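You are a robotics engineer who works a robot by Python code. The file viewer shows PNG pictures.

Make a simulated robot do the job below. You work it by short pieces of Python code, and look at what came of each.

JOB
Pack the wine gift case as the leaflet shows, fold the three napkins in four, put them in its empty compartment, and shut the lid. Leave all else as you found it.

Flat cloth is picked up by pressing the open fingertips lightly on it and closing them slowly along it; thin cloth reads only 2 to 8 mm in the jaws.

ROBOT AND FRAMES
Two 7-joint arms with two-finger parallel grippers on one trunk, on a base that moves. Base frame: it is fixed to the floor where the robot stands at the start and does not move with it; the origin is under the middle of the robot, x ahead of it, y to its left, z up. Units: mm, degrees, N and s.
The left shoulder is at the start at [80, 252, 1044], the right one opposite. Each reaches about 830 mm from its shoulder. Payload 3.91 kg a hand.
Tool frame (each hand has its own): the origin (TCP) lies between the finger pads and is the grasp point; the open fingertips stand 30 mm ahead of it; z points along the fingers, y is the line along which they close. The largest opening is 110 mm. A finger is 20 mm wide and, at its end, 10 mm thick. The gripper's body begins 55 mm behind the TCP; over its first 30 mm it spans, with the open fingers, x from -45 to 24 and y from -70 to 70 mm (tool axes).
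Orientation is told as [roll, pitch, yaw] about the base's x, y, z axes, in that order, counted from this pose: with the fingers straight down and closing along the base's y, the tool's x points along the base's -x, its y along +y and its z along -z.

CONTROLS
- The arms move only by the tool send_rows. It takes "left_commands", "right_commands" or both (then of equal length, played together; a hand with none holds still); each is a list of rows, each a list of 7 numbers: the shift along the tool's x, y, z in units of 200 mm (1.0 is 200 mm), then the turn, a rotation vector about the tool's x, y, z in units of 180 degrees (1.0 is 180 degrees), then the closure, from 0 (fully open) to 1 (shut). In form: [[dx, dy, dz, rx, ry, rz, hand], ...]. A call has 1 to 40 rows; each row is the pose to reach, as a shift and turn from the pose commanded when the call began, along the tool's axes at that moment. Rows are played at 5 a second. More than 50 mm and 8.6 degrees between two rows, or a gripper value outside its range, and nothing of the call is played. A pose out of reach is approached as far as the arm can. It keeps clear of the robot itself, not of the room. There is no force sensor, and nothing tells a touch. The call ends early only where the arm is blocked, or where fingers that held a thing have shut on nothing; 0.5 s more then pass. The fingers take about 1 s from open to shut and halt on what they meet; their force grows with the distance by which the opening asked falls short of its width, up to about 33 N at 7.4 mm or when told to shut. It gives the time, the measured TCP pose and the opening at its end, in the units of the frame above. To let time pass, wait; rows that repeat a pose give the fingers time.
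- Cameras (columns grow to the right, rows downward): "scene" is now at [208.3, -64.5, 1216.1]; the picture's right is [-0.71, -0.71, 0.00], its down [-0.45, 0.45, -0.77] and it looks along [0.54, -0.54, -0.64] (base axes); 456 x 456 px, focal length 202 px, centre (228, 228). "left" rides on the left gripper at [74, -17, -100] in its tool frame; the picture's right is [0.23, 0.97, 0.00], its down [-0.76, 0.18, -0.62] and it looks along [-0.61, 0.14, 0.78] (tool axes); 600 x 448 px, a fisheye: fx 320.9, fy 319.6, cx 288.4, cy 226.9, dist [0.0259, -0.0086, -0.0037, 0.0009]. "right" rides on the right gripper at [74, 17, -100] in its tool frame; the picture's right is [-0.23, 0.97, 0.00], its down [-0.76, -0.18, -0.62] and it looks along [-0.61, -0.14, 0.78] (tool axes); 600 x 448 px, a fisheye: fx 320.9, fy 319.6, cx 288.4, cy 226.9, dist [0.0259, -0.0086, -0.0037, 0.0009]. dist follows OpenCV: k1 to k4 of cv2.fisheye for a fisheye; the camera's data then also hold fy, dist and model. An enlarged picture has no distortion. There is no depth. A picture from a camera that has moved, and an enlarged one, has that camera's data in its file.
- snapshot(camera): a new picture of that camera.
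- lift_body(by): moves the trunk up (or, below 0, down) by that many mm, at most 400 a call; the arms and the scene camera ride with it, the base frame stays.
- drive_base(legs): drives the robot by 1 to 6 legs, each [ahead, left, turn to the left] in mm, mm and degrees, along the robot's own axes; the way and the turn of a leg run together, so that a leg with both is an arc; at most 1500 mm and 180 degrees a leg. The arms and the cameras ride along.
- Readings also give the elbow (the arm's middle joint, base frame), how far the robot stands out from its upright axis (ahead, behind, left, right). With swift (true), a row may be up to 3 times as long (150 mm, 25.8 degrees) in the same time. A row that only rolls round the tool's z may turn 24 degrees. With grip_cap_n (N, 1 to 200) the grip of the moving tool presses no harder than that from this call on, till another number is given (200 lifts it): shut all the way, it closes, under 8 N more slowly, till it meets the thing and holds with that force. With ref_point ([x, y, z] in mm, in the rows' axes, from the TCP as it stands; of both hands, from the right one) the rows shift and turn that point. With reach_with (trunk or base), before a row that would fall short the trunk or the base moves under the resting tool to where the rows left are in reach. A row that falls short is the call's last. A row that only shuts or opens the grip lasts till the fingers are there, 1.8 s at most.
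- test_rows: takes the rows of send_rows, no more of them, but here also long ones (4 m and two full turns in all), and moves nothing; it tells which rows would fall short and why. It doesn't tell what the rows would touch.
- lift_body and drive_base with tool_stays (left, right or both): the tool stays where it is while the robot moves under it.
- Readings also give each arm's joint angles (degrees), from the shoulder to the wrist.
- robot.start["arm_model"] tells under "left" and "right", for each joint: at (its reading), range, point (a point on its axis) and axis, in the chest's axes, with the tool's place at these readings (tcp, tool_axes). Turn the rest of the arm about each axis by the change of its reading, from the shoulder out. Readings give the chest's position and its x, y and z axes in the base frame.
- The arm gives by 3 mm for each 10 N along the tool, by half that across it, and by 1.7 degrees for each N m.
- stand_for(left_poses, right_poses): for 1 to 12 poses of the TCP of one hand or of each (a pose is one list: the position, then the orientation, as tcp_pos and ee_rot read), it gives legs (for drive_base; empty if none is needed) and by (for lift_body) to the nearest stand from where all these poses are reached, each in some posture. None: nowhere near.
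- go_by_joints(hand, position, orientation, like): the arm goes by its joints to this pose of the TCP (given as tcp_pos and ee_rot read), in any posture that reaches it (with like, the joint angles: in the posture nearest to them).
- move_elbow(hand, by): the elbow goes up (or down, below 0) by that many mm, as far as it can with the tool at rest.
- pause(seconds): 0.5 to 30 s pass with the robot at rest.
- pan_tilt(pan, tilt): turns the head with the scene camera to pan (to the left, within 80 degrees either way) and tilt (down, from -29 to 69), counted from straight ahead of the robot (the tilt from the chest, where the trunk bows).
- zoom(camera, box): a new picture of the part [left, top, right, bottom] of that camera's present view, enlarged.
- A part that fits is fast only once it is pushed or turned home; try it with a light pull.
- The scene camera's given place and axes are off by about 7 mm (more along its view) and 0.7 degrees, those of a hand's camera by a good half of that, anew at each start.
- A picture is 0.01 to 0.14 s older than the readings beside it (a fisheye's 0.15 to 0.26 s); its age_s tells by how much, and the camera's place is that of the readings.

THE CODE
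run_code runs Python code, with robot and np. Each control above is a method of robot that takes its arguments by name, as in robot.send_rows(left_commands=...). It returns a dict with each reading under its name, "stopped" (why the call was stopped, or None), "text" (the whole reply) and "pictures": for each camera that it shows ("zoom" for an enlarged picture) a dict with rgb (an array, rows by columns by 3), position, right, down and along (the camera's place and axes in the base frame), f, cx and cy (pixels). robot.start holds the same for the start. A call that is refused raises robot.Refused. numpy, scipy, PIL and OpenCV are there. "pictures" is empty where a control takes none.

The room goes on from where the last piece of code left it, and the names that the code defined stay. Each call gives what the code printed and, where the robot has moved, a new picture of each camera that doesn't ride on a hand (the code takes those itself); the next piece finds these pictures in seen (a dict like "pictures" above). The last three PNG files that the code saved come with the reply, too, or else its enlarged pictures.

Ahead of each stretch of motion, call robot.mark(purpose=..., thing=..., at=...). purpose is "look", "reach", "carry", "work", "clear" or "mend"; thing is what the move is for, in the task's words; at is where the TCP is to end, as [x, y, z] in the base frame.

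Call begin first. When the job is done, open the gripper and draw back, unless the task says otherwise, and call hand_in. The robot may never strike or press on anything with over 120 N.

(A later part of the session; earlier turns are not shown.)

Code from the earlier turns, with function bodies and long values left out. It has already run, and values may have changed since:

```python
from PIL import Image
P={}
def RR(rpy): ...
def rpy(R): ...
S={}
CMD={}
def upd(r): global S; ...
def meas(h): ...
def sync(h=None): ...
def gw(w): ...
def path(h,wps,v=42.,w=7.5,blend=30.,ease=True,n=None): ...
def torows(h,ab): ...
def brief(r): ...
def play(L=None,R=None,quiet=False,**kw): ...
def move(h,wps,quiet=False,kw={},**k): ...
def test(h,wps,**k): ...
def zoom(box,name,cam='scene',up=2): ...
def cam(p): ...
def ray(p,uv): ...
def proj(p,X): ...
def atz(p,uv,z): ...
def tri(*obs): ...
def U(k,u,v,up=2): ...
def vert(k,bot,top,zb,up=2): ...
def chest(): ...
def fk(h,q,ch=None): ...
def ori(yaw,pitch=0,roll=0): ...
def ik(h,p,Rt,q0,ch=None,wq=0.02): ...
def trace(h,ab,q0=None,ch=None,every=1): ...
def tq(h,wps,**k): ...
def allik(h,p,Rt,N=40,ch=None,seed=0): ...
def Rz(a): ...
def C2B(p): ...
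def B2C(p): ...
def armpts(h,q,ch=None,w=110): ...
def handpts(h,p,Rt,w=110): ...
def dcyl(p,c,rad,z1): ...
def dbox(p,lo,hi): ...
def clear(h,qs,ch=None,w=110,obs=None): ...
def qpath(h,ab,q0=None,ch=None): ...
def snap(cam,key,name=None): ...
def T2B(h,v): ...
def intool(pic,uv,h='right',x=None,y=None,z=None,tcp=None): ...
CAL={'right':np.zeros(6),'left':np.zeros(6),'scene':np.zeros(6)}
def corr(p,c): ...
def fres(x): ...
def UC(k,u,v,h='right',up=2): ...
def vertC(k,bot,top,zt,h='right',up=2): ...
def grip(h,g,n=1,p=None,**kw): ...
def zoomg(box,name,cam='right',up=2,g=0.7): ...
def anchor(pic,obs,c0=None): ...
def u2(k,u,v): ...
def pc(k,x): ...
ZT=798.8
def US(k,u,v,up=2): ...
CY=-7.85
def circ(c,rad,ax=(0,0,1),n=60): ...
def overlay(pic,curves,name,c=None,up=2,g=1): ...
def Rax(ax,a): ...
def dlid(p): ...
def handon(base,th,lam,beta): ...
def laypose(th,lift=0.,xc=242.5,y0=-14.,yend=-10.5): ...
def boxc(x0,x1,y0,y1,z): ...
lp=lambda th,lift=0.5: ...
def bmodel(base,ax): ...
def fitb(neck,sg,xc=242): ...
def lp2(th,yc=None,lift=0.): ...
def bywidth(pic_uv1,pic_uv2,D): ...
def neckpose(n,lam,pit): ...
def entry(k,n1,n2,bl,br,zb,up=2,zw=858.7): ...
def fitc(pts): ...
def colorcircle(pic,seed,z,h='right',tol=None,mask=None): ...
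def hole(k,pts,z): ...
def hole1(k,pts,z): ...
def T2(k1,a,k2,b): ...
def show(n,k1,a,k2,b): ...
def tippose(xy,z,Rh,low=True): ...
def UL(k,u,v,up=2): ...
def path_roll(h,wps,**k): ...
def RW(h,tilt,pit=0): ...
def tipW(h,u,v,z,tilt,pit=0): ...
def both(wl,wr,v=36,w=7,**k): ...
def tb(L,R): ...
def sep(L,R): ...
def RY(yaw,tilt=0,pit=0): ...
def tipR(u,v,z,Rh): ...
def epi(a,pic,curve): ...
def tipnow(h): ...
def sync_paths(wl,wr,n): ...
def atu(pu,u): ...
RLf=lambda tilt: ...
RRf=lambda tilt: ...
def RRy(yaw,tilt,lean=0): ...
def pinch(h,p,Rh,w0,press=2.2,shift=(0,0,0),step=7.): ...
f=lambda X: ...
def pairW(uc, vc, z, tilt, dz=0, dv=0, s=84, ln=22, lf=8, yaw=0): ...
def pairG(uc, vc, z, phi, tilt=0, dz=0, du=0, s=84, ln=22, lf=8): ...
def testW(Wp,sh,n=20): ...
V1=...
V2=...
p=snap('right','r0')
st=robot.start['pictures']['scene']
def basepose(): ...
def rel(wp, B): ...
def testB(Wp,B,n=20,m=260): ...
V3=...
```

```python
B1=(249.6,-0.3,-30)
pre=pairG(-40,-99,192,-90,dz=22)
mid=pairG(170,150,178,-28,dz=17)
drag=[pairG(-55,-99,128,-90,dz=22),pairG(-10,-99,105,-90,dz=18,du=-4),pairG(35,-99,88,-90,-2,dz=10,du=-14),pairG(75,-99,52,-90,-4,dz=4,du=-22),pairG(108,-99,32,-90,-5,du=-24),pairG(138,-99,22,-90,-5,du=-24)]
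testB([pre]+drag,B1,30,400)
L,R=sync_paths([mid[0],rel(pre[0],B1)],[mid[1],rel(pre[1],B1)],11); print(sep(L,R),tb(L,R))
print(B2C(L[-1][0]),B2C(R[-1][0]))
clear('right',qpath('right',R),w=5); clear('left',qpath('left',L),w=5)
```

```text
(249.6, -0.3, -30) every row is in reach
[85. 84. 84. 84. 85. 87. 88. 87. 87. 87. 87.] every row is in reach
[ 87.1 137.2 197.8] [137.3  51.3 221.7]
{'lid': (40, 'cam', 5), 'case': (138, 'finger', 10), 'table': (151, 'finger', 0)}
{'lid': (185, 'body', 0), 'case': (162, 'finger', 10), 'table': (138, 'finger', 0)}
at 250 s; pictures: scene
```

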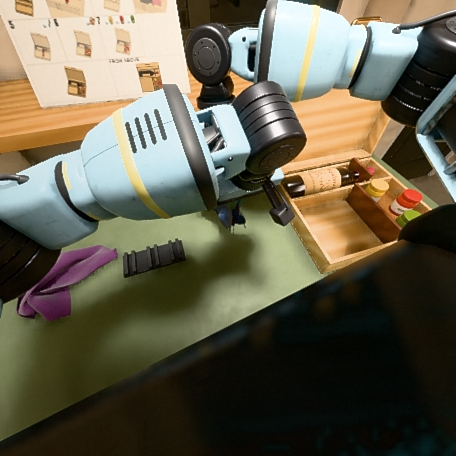

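```python
mid=pairG(152,150,178,-28,dz=17)
L,R=sync_paths([mid[0],rel(pre[0],B1)],[mid[1],rel(pre[1],B1)],11); t=tb(L,R); print(sep(L,R),t)
clear('right',qpath('right',R),w=5)
if 'every row' in t:
    robot.mark(purpose='carry',thing='blue napkin',at=list(pre[1][0]))
    r=play(L=L,R=R)
    r=robot.drive_base(legs=[[0,0,-30.3]]); upd(r); sync('left'); sync('right'); brief(r); print(basepose(),tipnow('left').round(),tipnow('right').round())
    snap('left','l0','l0.png'); snap('right','r0','r0.png')
```

```text
[85. 85. 85. 85. 85. 86. 87. 87. 86. 87. 87.] every row is in reach
{'lid': (53, 'cam', 5), 'case': (138, 'finger', 10), 'table': (151, 'finger', 0)}
t=252.7 stopped=None
 left: [ 627.2 -197.2  996.6] [ -0.1 -22.  -67.5] w=3.5 q=[113.4 -10.  -76.9  94.2  73.6 -86.   34.5] elb=[ 638.9  166.3 1098.9]
 right: [ 666.2 -288.5 1020. ] [  0.1  -7.9 112.5] w=2.1 q=[138.6  65.6 -97.7 119.5 109.4 -91.2 -58.1] elb=[ 473.  -542.1 1173. ]
t=254.8 stopped=None
 left: [ 476.5 -360.8  996.7] [ -0.1 -22.  -97.7] w=3.5 q=[113.4 -10.  -76.9  94.2  73.6 -86.   34.6] elb=[ 669.   -53.  1099.9]
 right: [ 463.5 -459.4 1020.2] [ 0.1 -7.9 82.3] w=2.1 q=[138.6  65.7 -97.7 119.5 109.4 -91.3 -58.2] elb=[ 168.9 -580.8 1172.8]
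[248.3   1.4 -30.2] [-40. -57. 170.] [ -40. -141.  192.]
at 255 s; pictures: scene, l0.png, r0.png
```

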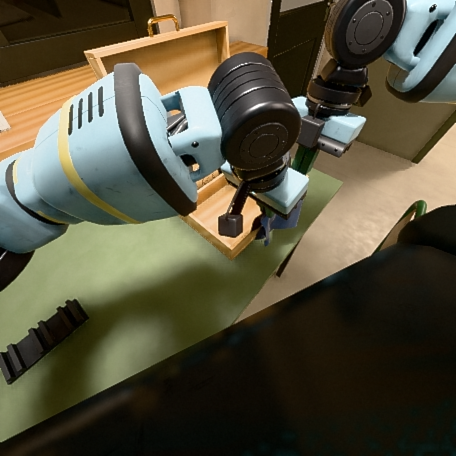

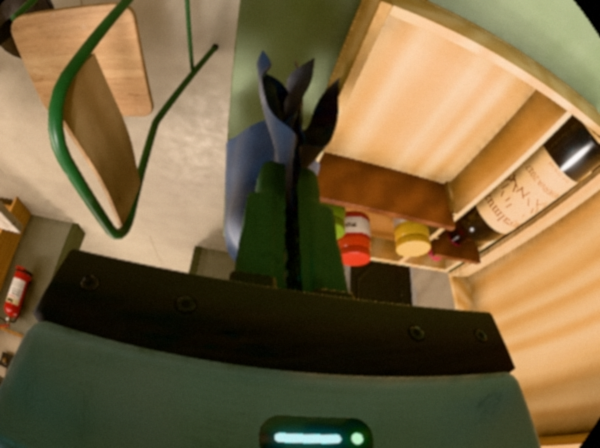

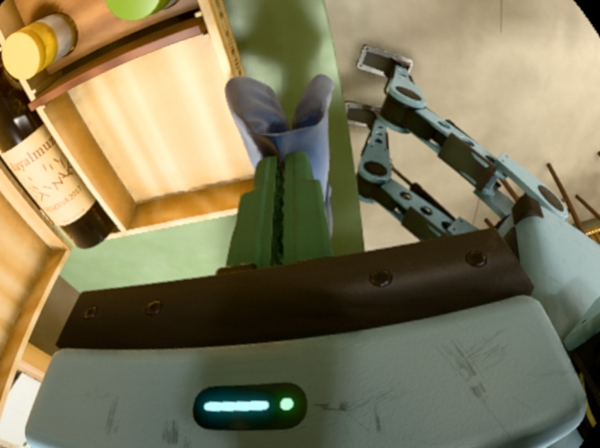

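```python
from PIL import ImageDraw
def ovl(key,cam,name,segs,s=2):
    p=corr(P[key],CAL[cam]); im=Image.fromarray(P[key]['rgb']); im=im.resize((im.width*s,im.height*s),Image.LANCZOS); d=ImageDraw.Draw(im)
    for a,b in segs:
        X=np.array([C2B(np.array(a)+(np.array(b)-np.array(a))*t) for t in np.linspace(0,1,12)]); uv=(proj(p,X)+0.5)*s
        d.line([tuple(x) for x in uv],fill=(255,0,255),width=1)
    im.save(name)
def rect(u0,u1,v0,v1,z): return [((u0,v0,z),(u1,v0,z)),((u1,v0,z),(u1,v1,z)),((u1,v1,z),(u0,v1,z)),((u0,v1,z),(u0,v0,z))]
CS=rect(0,294,0,-347,60)+rect(7,191,-7,-197,7.5)+[((7,-197,74),(191,-197,74))]
ovl('l0','left','a.png',CS); ovl('r0','right','b.png',CS)
```

```text
at 255 s; pictures: a.png, b.png
```

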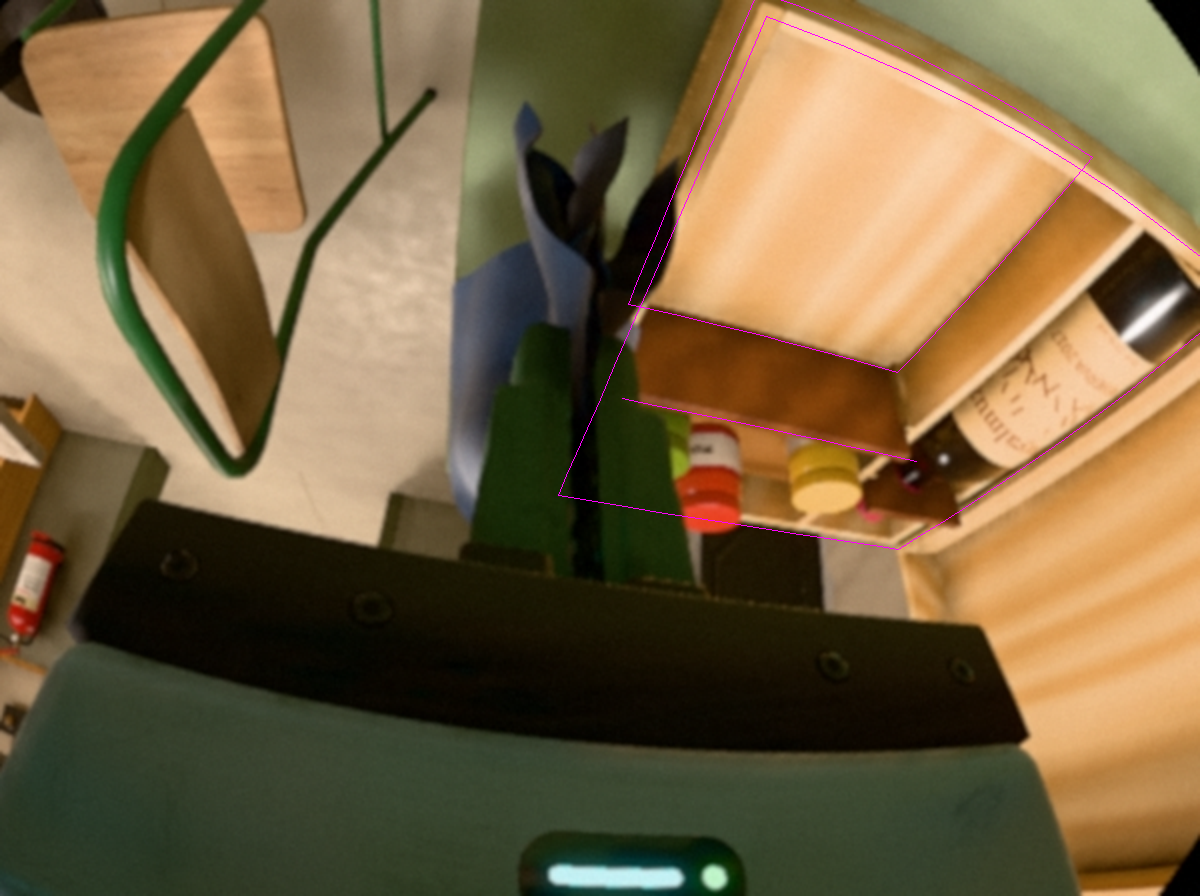

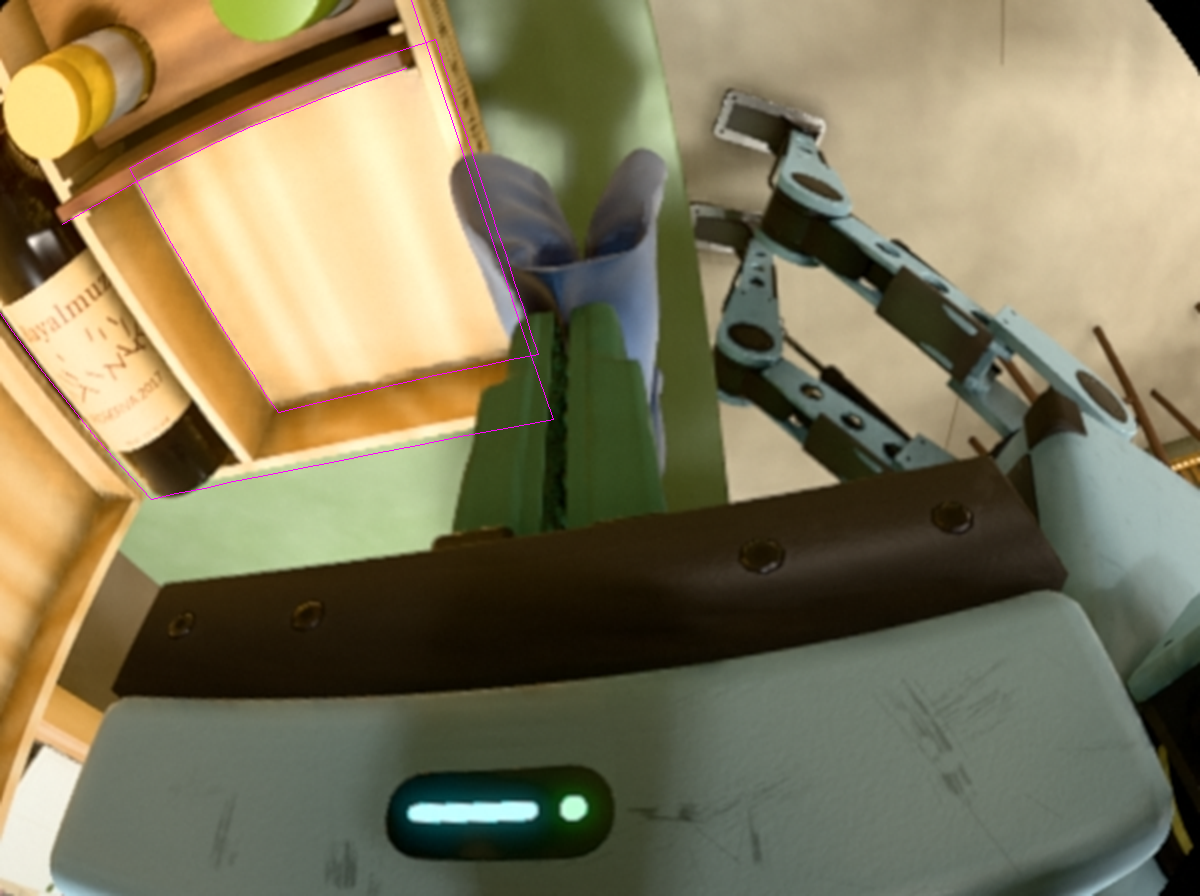

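```python
W=[pairG(-60,-99,165,-90,dz=22),pairG(-56,-99,130,-90,dz=22)]+drag[1:5]
L,R=sync_paths([a for a,b in W],[b for a,b in W],15); t=tb(L,R); print(sep(L,R),t)
if 'every row' in t:
    robot.mark(purpose='carry',thing='blue napkin',at=list(drag[-1][1][0]))
    r=play(L=L,R=R)
    snap('left','l0'); snap('right','r0'); ovl('l0','left','a.png',[]); ovl('r0','right','b.png',[])
```

```text
[87. 87. 87. 87. 87. 87. 86. 86. 86. 86. 86. 87. 87. 87. 87.] every row is in reach
t=259.0 stopped=None
 left: [ 601.5 -378.7  858.1] [ -5.4 -21.9 -95.9] w=3.5 q=[101.1  -1.3 -82.8  77.5  72.7 -70.9  10.2] elb=[ 691.1   -9.2 1025.1]
 right: [ 611.7 -479.6  860.1] [ 4.9 -8.3 81.6] w=2.1 q=[ 119.4   39.  -104.2   83.7  102.1  -78.2  -70. ] elb=[ 326.1 -552.  1117. ]
at 259 s; pictures: scene, a.png, b.png
```

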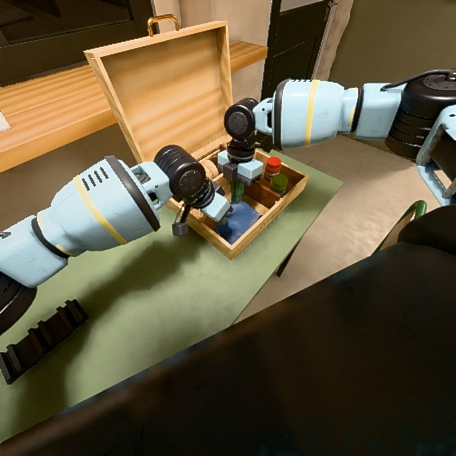

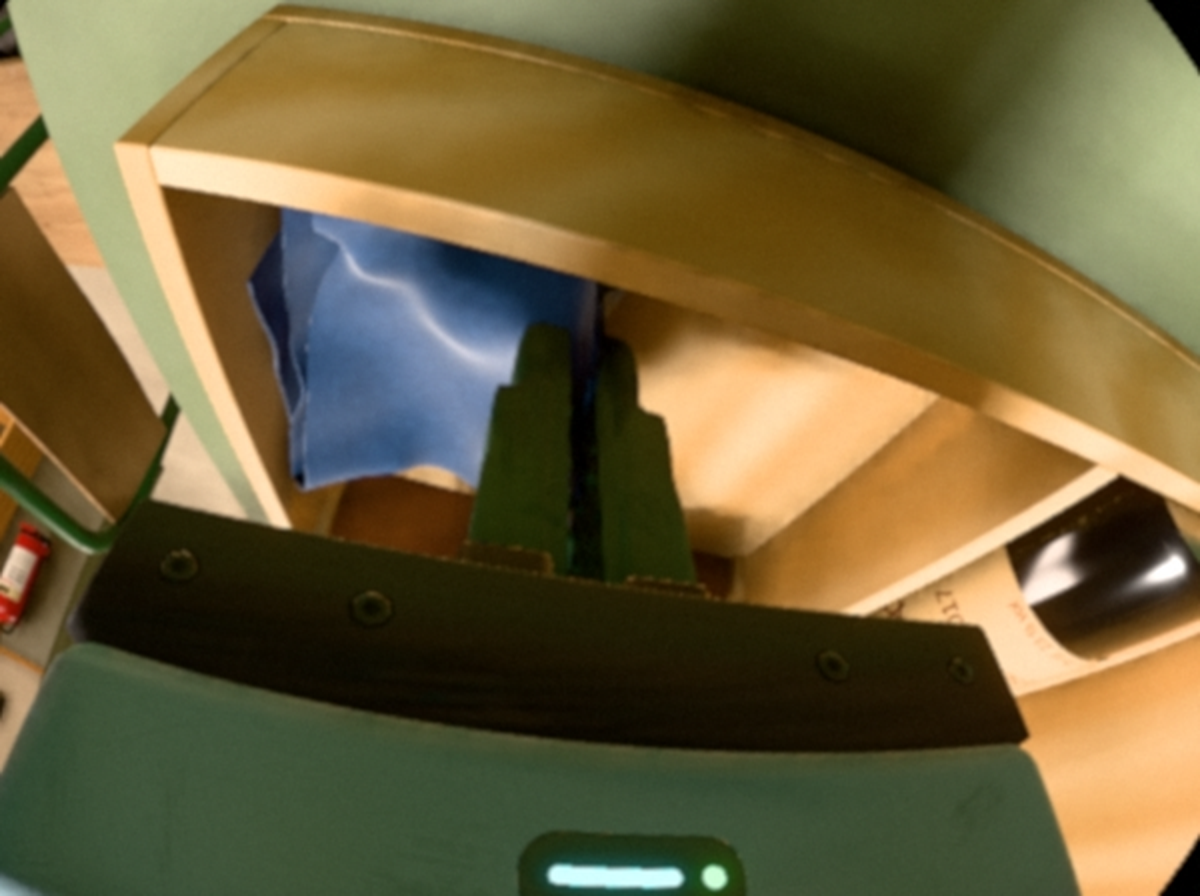

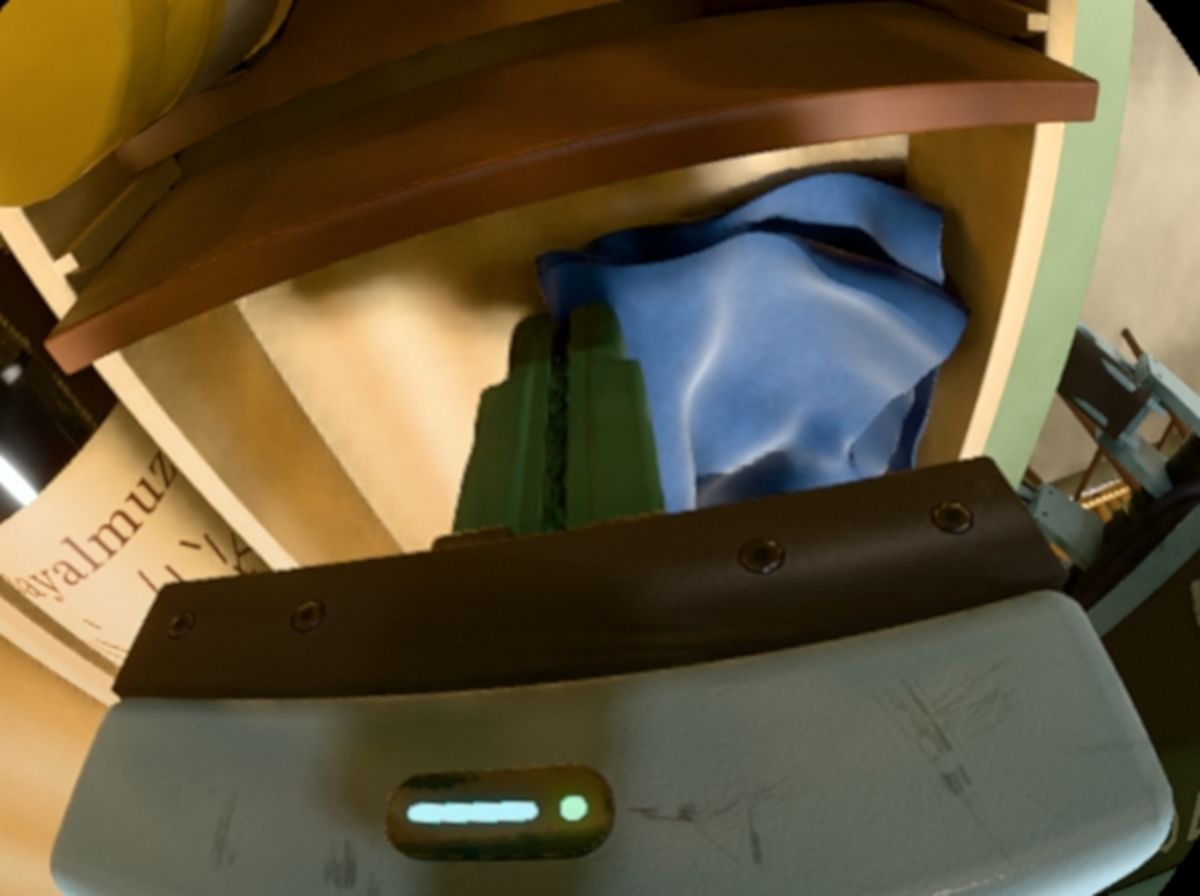

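```python
def setg(p,g): return tuple((a[0],a[1],g) for a in p)
W=[pairG(142,-99,22,-90,-5,du=-24)]
L,R=sync_paths([a for a,b in W],[b for a,b in W],4)
for w_,dz in((12,.4),(22,0)):
    L.append((W[0][0][0]+[0,0,dz+1],W[0][0][1],gw(w_))); R.append((W[0][1][0]+[0,0,dz+1],W[0][1][1],gw(w_)))
robot.mark(purpose='carry',thing='blue napkin',at=list(W[0][1][0]))
r=play(L=L,R=R,quiet=True)
W=[setg(p,gw(22)) for p in [pairG(152,-99,32,-90,-4,du=-15),pairG(158,-99,58,-90,-2,du=-4),pairG(140,-92,130,-90,0,s=110)]]
L,R=sync_paths([a for a,b in W],[b for a,b in W],8); t=tb(L,R); print(t)
if 'every row' in t:
    robot.mark(purpose='clear',thing='blue napkin',at=list(W[-1][1][0]))
    r=play(L=L,R=R)
    P['z0']=zoom([185,170,285,270],'z0.png'); snap('left','l0'); snap('right','r0'); ovl('l0','left','a.png',[]); ovl('r0','right','b.png',[])
```

```text
every row is in reach
t=263.0 stopped=None
 left: [ 657.1 -365.8  956.9] [  0.1 -21.9 -97.9] w=22.1 q=[111.2   2.9 -78.1  78.9  78.1 -78.1   6.8] elb=[ 715.     6.1 1085.1]
 right: [ 640.7 -490.2  958.2] [ 0.1 -8.  82. ] w=22.1 q=[ 127.4   37.7 -100.3   80.1  105.6  -84.2  -71.3] elb=[ 331.  -546.9 1159.9]
at 263 s; pictures: scene, z0.png, a.png, b.png
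```

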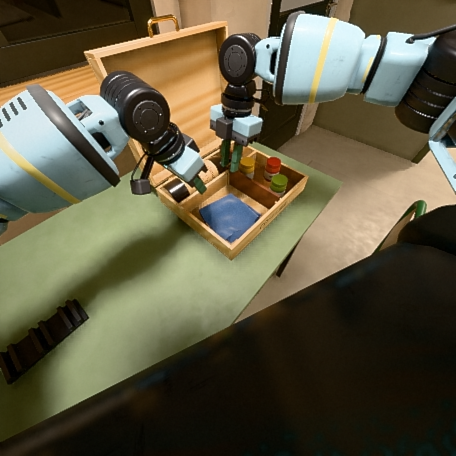

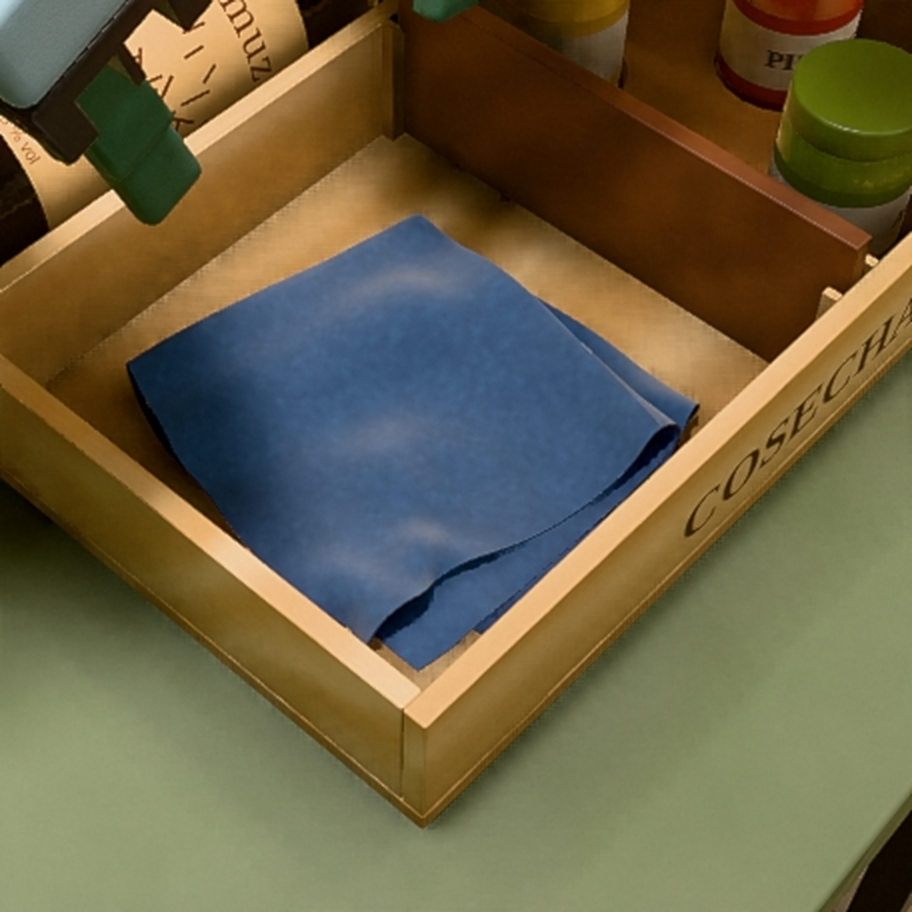

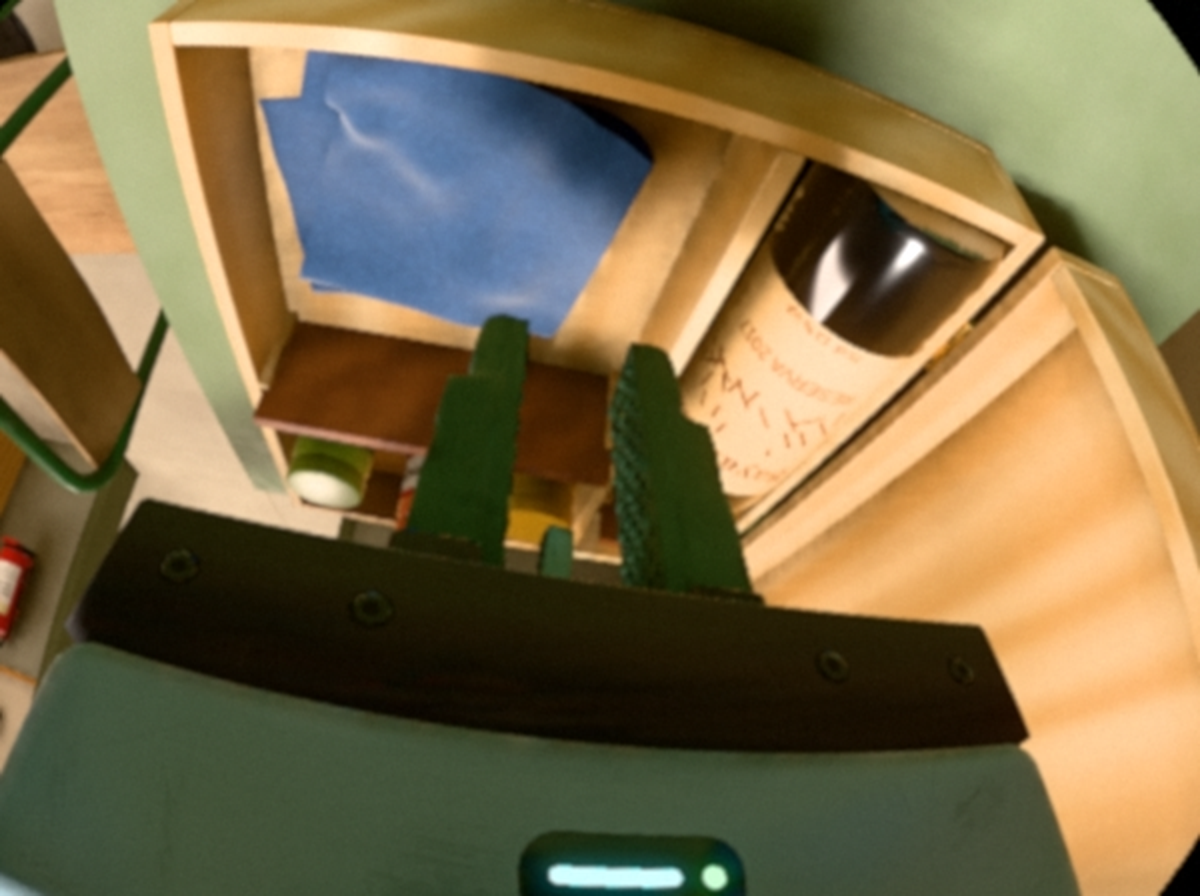

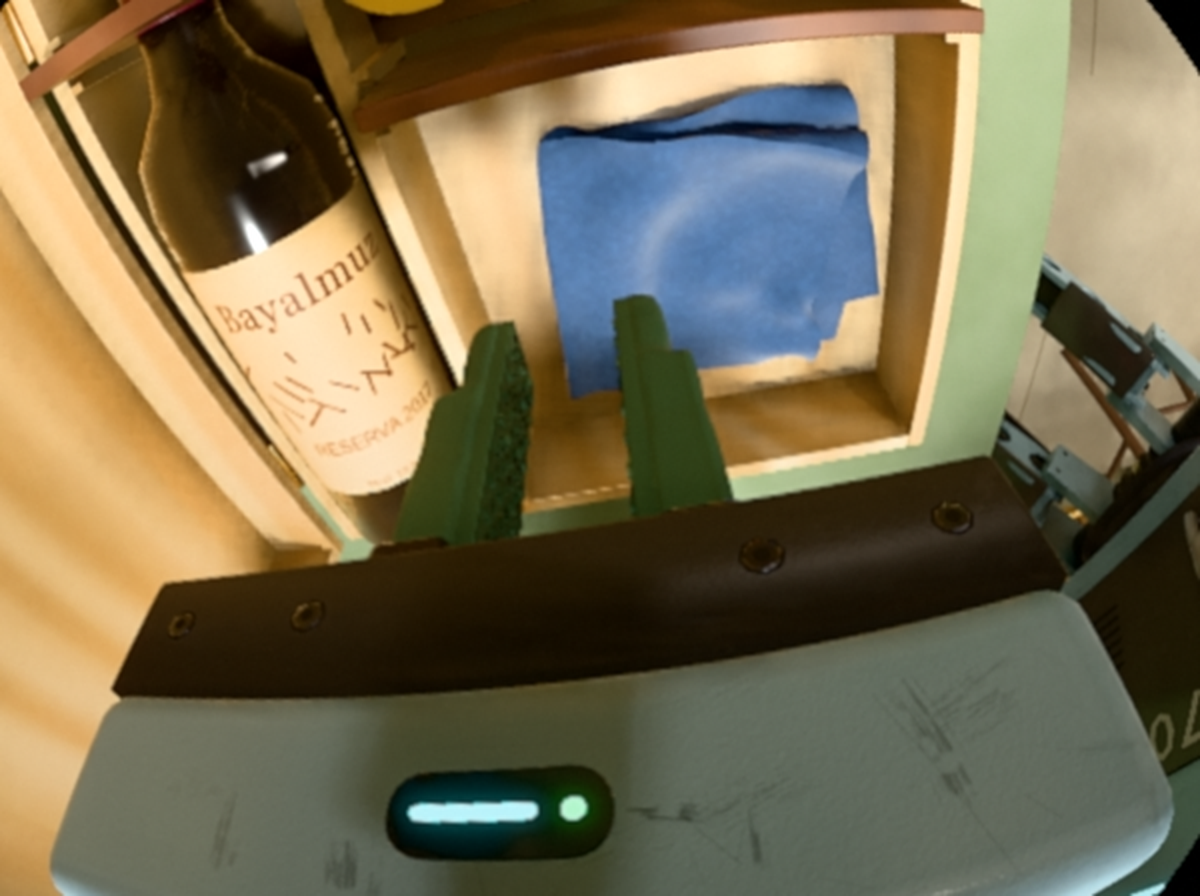

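```python
for nm,uv,z in [('c1',(877,294),9),('c2',(838,338),10),('c3',(815,357),14),('spineL',(572,397),15),('spineR',(540,142),15),('foldlow',(850,90),13),('foldup',(864,135),22)]:
    print(nm,B2C(atz(*UC('r0',*uv),ZT+z)).round())
for nm,uv,z in [('c2',(416,671),11),('c3',(371,641),14),('spineL',(127,363),16),('spineR',(418,214),15),('foldlow',(698,404),14),('foldup',(677,426),24)]:
    print('scene',nm,B2C(atz(*US('z0',*uv),ZT+z)).round())
P['zr']=zoomg([360,100,470,210],'zr.png','right',g=0.9)
```

```text
c1 [  8. -58.   9.]
c2 [ 28. -36.  10.]
c3 [ 41. -29.  14.]
spineL [164. -33.  15.]
spineR [ 147. -161.   15.]
foldlow [  25. -162.   13.]
foldup [  23. -146.   22.]
scene c2 [ 31. -31.  11.]
scene c3 [ 46. -28.  14.]
scene spineL [175. -51.  16.]
scene spineR [ 151. -164.   15.]
scene foldlow [  30. -163.   14.]
scene foldup [  26. -144.   24.]
at 263 s; pictures: zr.png
```

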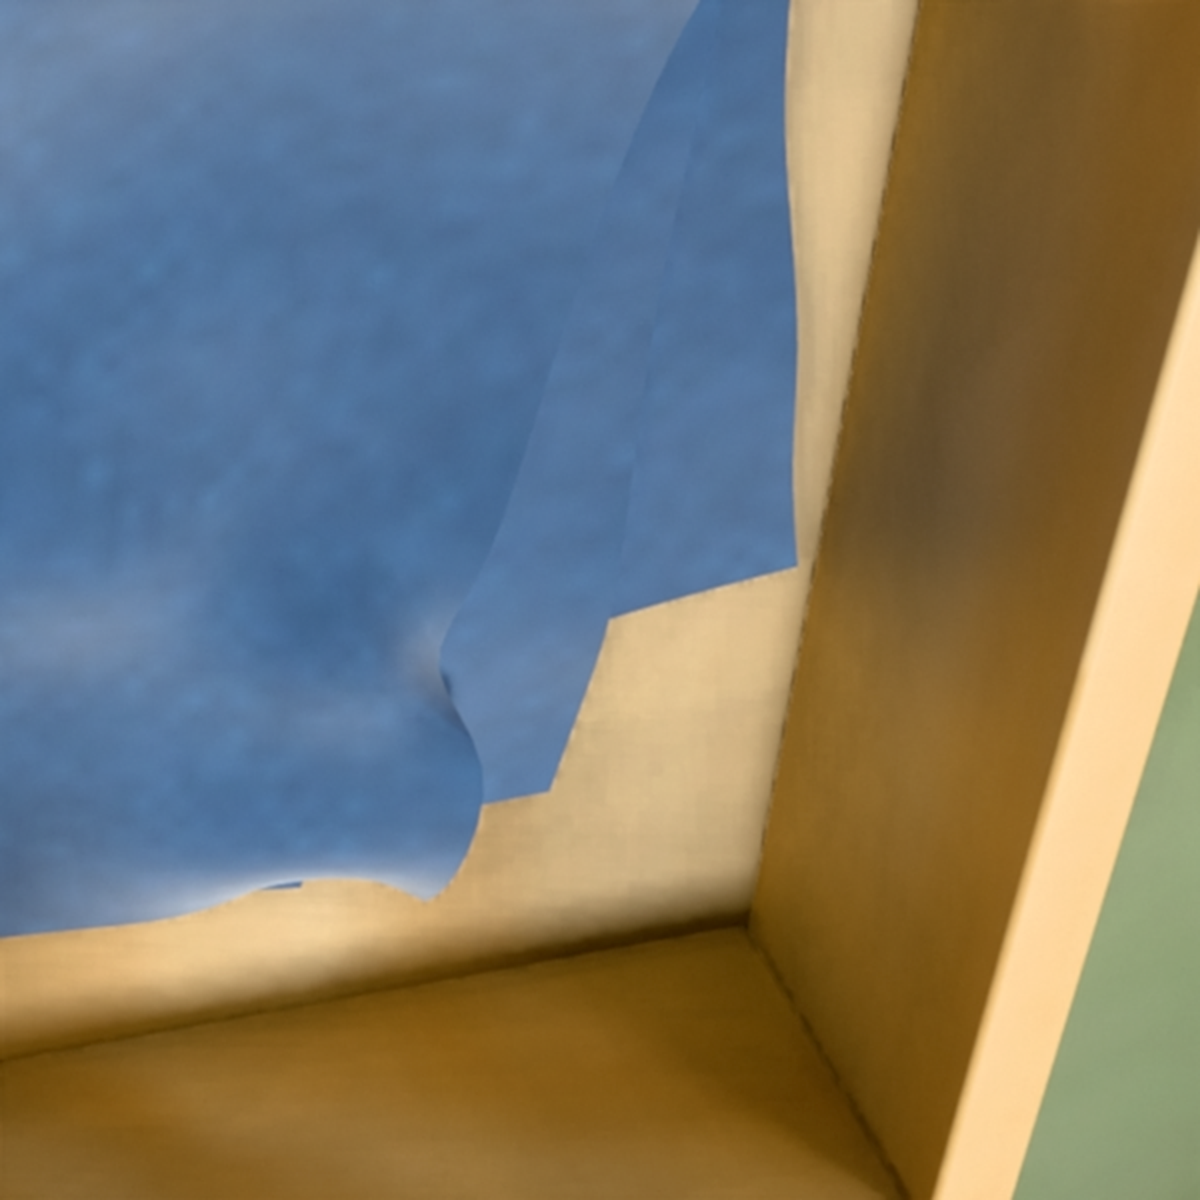

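```python
Rt=RY(90,-5,-4)
def fingR(u,v,z,w=24):  # inner (far) finger's inner face at u
    return (*tipR(u-w/2,v,z+1.5,Rt),gw(w))
wr=[fingR(40,-95,112),fingR(10.5,-71,85),fingR(10.5,-71,26)]
wl=[(*tipR(150,110,175,ori(CY-70,-18)),gw(30))]
R=path('right',wr,v=34,blend=18); L=path('left',wl,v=40)
t=tb(L+[L[-1]]*(len(R)-len(L)),R); print(len(L),len(R),t)
if 'every row' in t:
    robot.mark(purpose='reach',thing='blue napkin',at=list(wr[-1][0]))
    r=play(L=L,R=R)
    P['zr']=zoomg([190,70,370,250],'zr.png','right',g=0.8); P['z0']=zoom([205,200,275,270],'z0.png')
```

```text
6 9 every row is in reach
t=265.1 stopped=None
 left: [ 683.6 -224.  1002.3] [  0.3 -18.  -78.1] w=31.1 q=[114.5  23.9 -74.6 107.6  80.3 -89.6  34.3] elb=[ 762.   117.9 1107. ]
 right: [ 514.5 -393.3  855.8] [ 5.  -3.8 82. ] w=25.1 q=[ 122.6   47.4 -108.9  116.4   92.   -75.4  -44.9] elb=[ 280.  -569.9 1127.8]
at 265 s; pictures: scene, zr.png, z0.png
```

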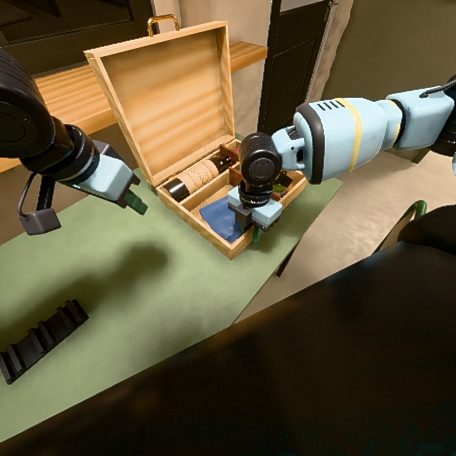

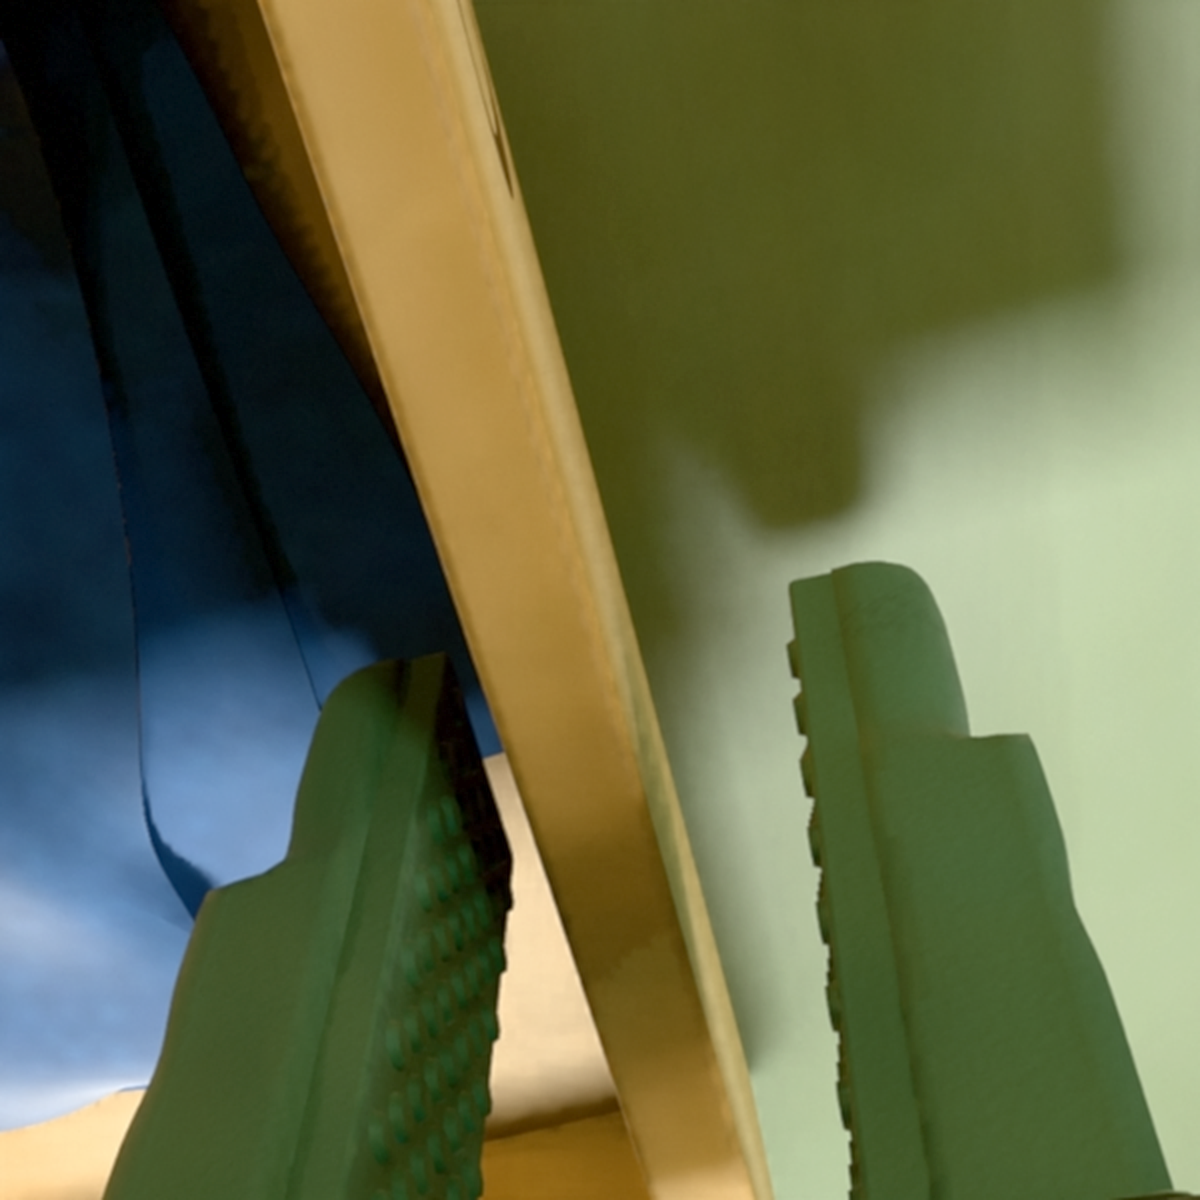

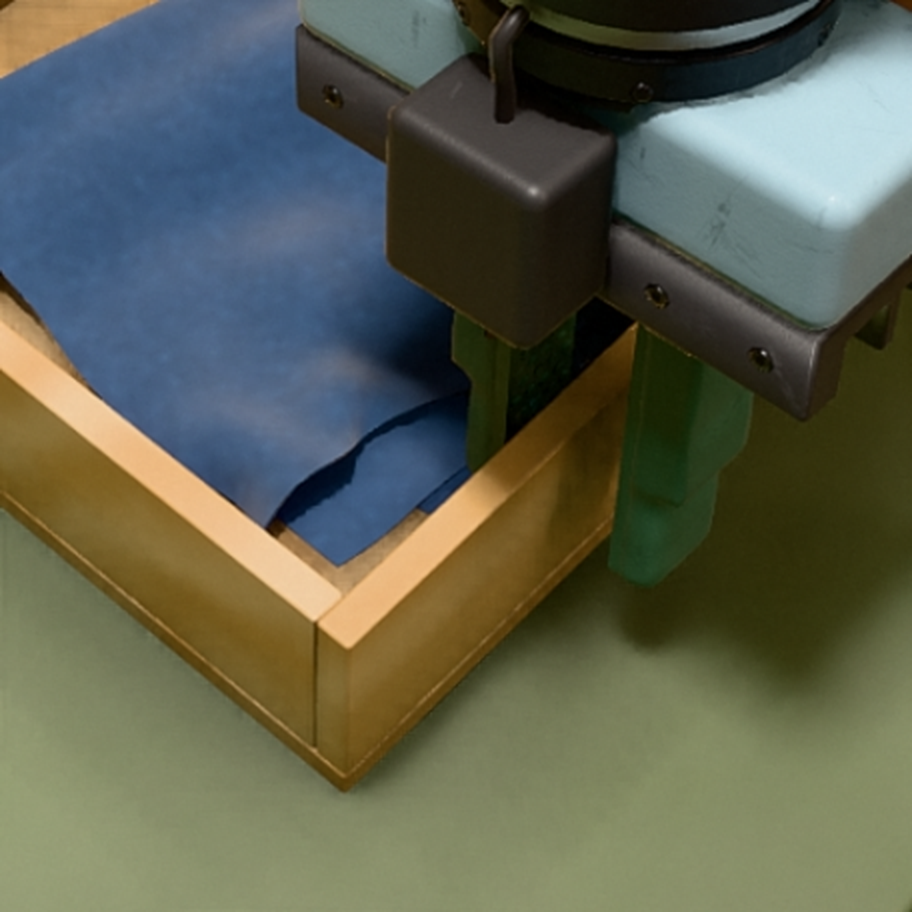

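```python
robot.mark(purpose='mend',thing='blue napkin',at=list(fingR(11,-70,8.5)[0]))
r=move('right',[fingR(11,-70,8.5)],v=9)
print((meas('right')[0]-CMD['right']['p']).round(1))
P['zr']=zoomg([190,70,370,250],'zr.png','right',g=0.6,up=1)
```

```text
t=266.0 stopped=None
 left: [ 683.1 -223.7 1002.7] [  0.3 -18.1 -78.1] w=31.1 q=[114.5  23.9 -74.6 107.6  80.3 -89.5  34.3] elb=[ 762.   117.9 1107. ]
 right: [ 515.1 -392.9  841.9] [ 4.7 -3.7 82. ] w=24.8 q=[ 120.8   46.9 -109.4  115.7   90.1  -74.1  -44.7] elb=[ 283.1 -570.1 1121. ]
off cmd right [ 0.8 -0.3  3.3]
[ 0.8 -0.3  3.3]
at 266 s; pictures: scene, zr.png
```

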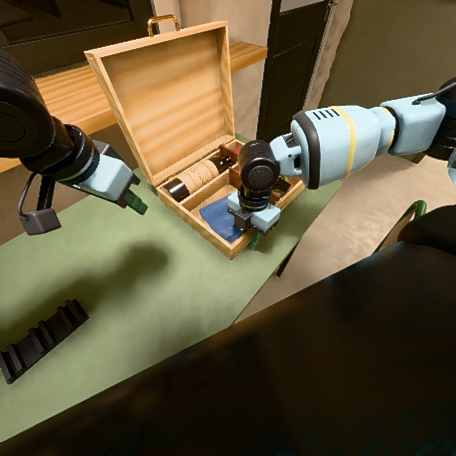

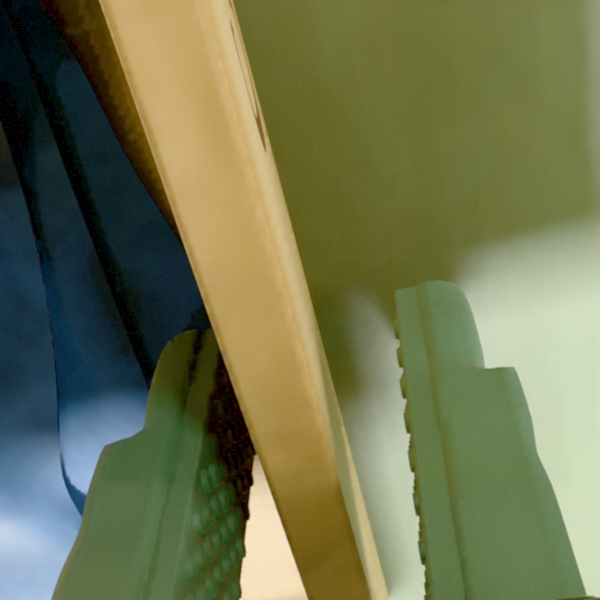

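```python
R=[fingR(11,-69,10.2),fingR(12.5,-63,10.3),fingR(14,-56,10.3),fingR(15.5,-49,10.3),fingR(16.5,-44,10.3),fingR(16.5,-44,14)]
robot.mark(purpose='mend',thing='blue napkin',at=list(R[-1][0]))
r=play(R=R,quiet=True)
robot.mark(purpose='clear',thing='blue napkin',at=list(fingR(14,-48,100)[0]))
r=move('right',[fingR(14,-46,75),fingR(30,-40,125)],v=36)
P['zr']=zoomg([130,20,400,290],'zr.png','right',g=0.8); P['z0']=zoom([185,170,285,270],'z0.png')
```

```text
t=269.0 stopped=None
 left: [ 683.4 -224.  1001.7] [  0.2 -18.  -78.1] w=31.1 q=[114.3  23.9 -74.8 107.5  80.2 -89.4  34.2] elb=[ 762.   117.9 1107. ]
 right: [ 537.8 -364.9  955.1] [ 4.9 -4.  81.8] w=25.1 q=[ 131.2   42.7 -101.5  115.3  103.9  -83.9  -41.8] elb=[ 302.  -557.9 1174. ]
at 269 s; pictures: scene, zr.png, z0.png
```

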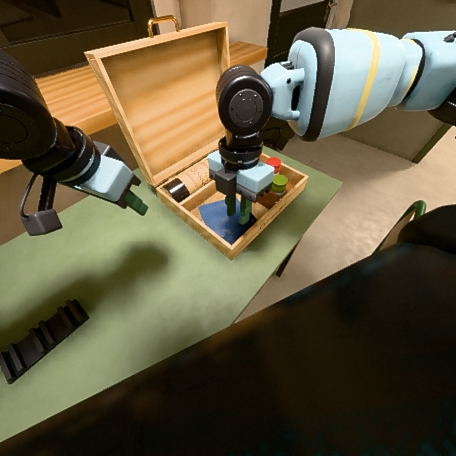

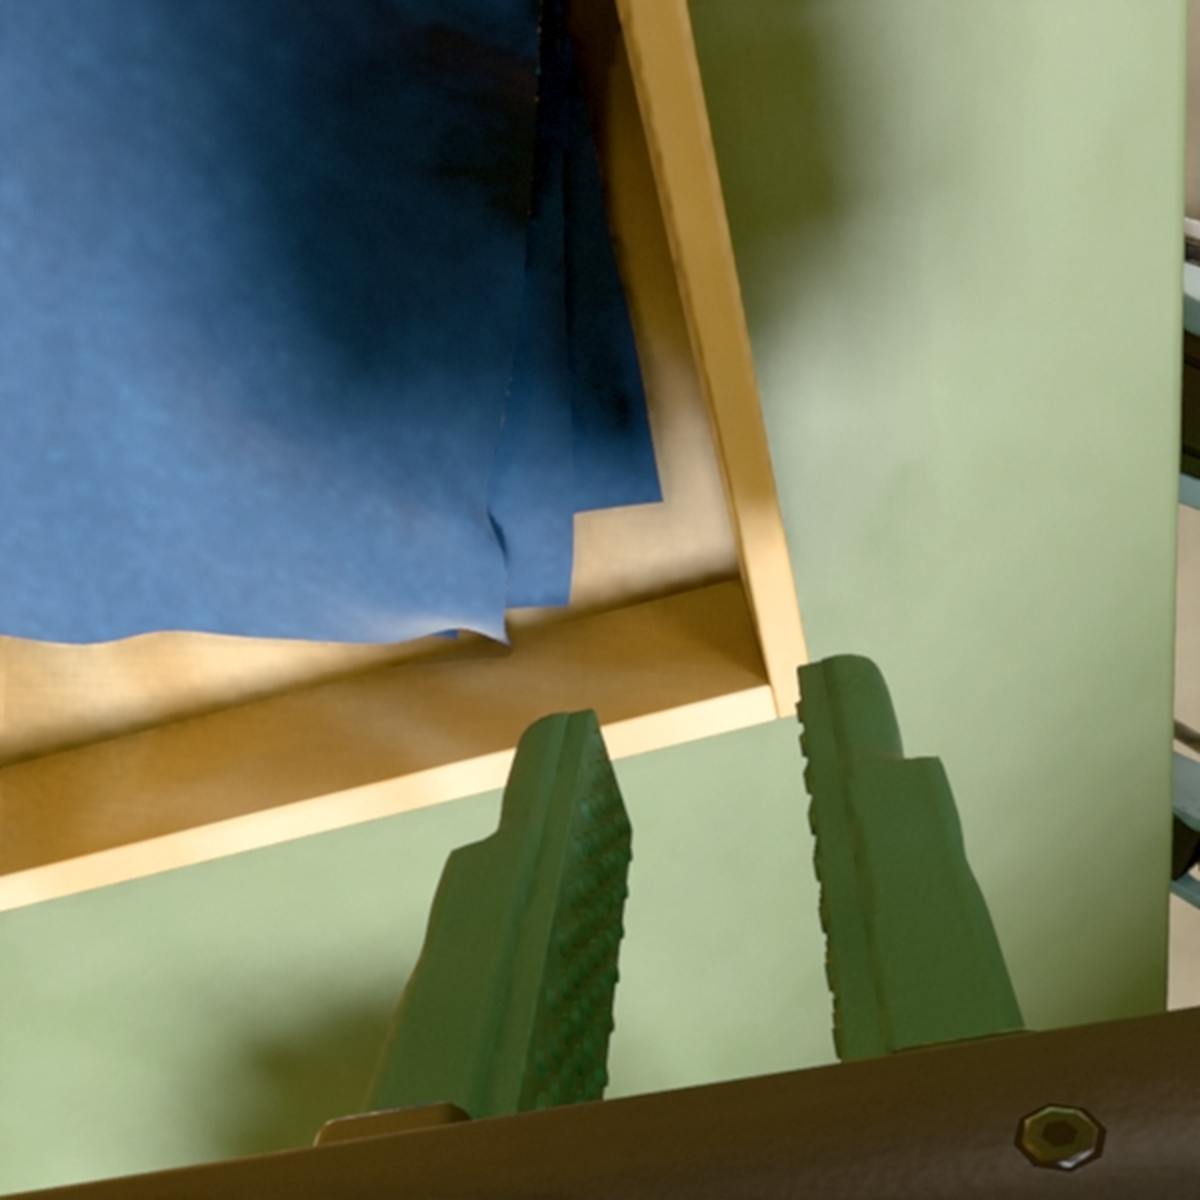

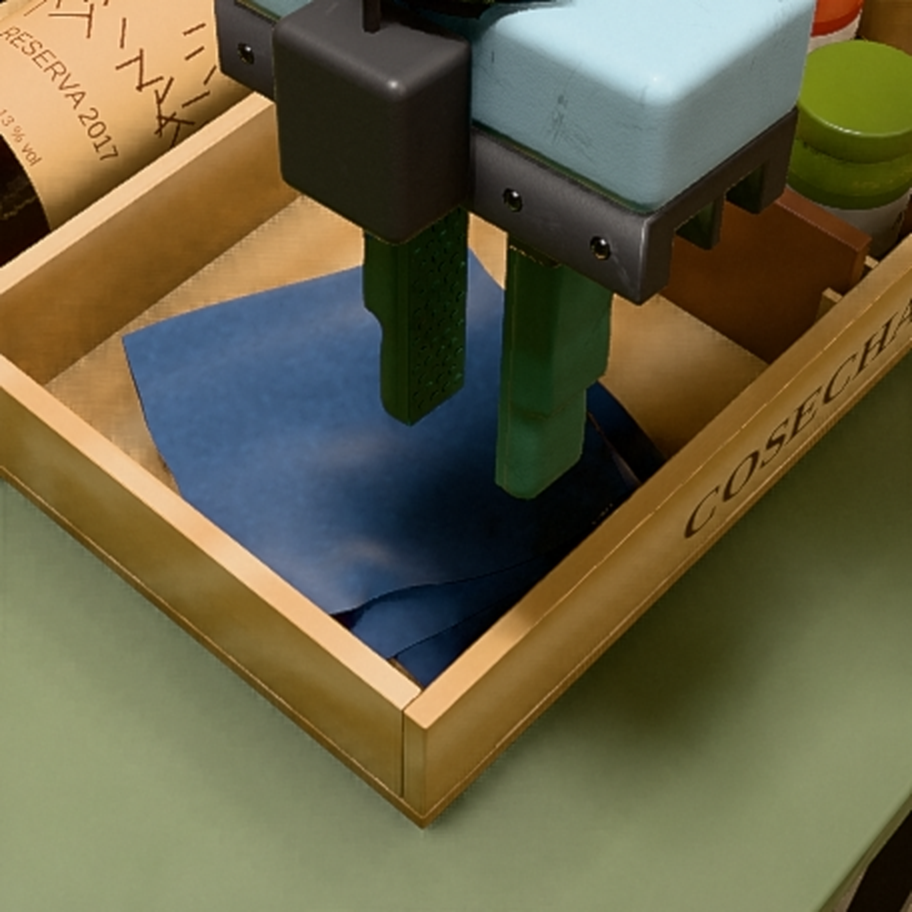

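```python
cs=[]
for nm,uv,z in [('c1',(662,501),9),('c2',(567,605),10),('c3',(511,646),15),('c4',(457,637),8.5)]:
    cs.append(B2C(atz(*UC('zr',*uv),ZT+z))); print(nm,cs[-1].round())
cs=np.array(cs); print(np.linalg.norm(cs[:,None]-cs[None],axis=2).round())
for nm,uv,z in [('spineL',(122,340),16),('spineR',(470,250),15)]:
    print('scene',nm,B2C(atz(*US('z0',*uv),ZT+z)).round())
snap('right','r0'); ovl('r0','right','b.png',[]); snap('left','l0'); ovl('l0','left','a.png',[])
```

```text
c1 [ 21. -30.   9.]
c2 [ 47. -13.  10.]
c3 [62. -9. 15.]
c4 [ 74. -12.   8.]
[[ 0. 31. 46. 56.]
 [31.  0. 16. 27.]
 [46. 16.  0. 14.]
 [56. 27. 14.  0.]]
scene spineL [183. -56.  16.]
scene spineR [ 127. -164.   15.]
at 269 s; pictures: b.png, a.png
```

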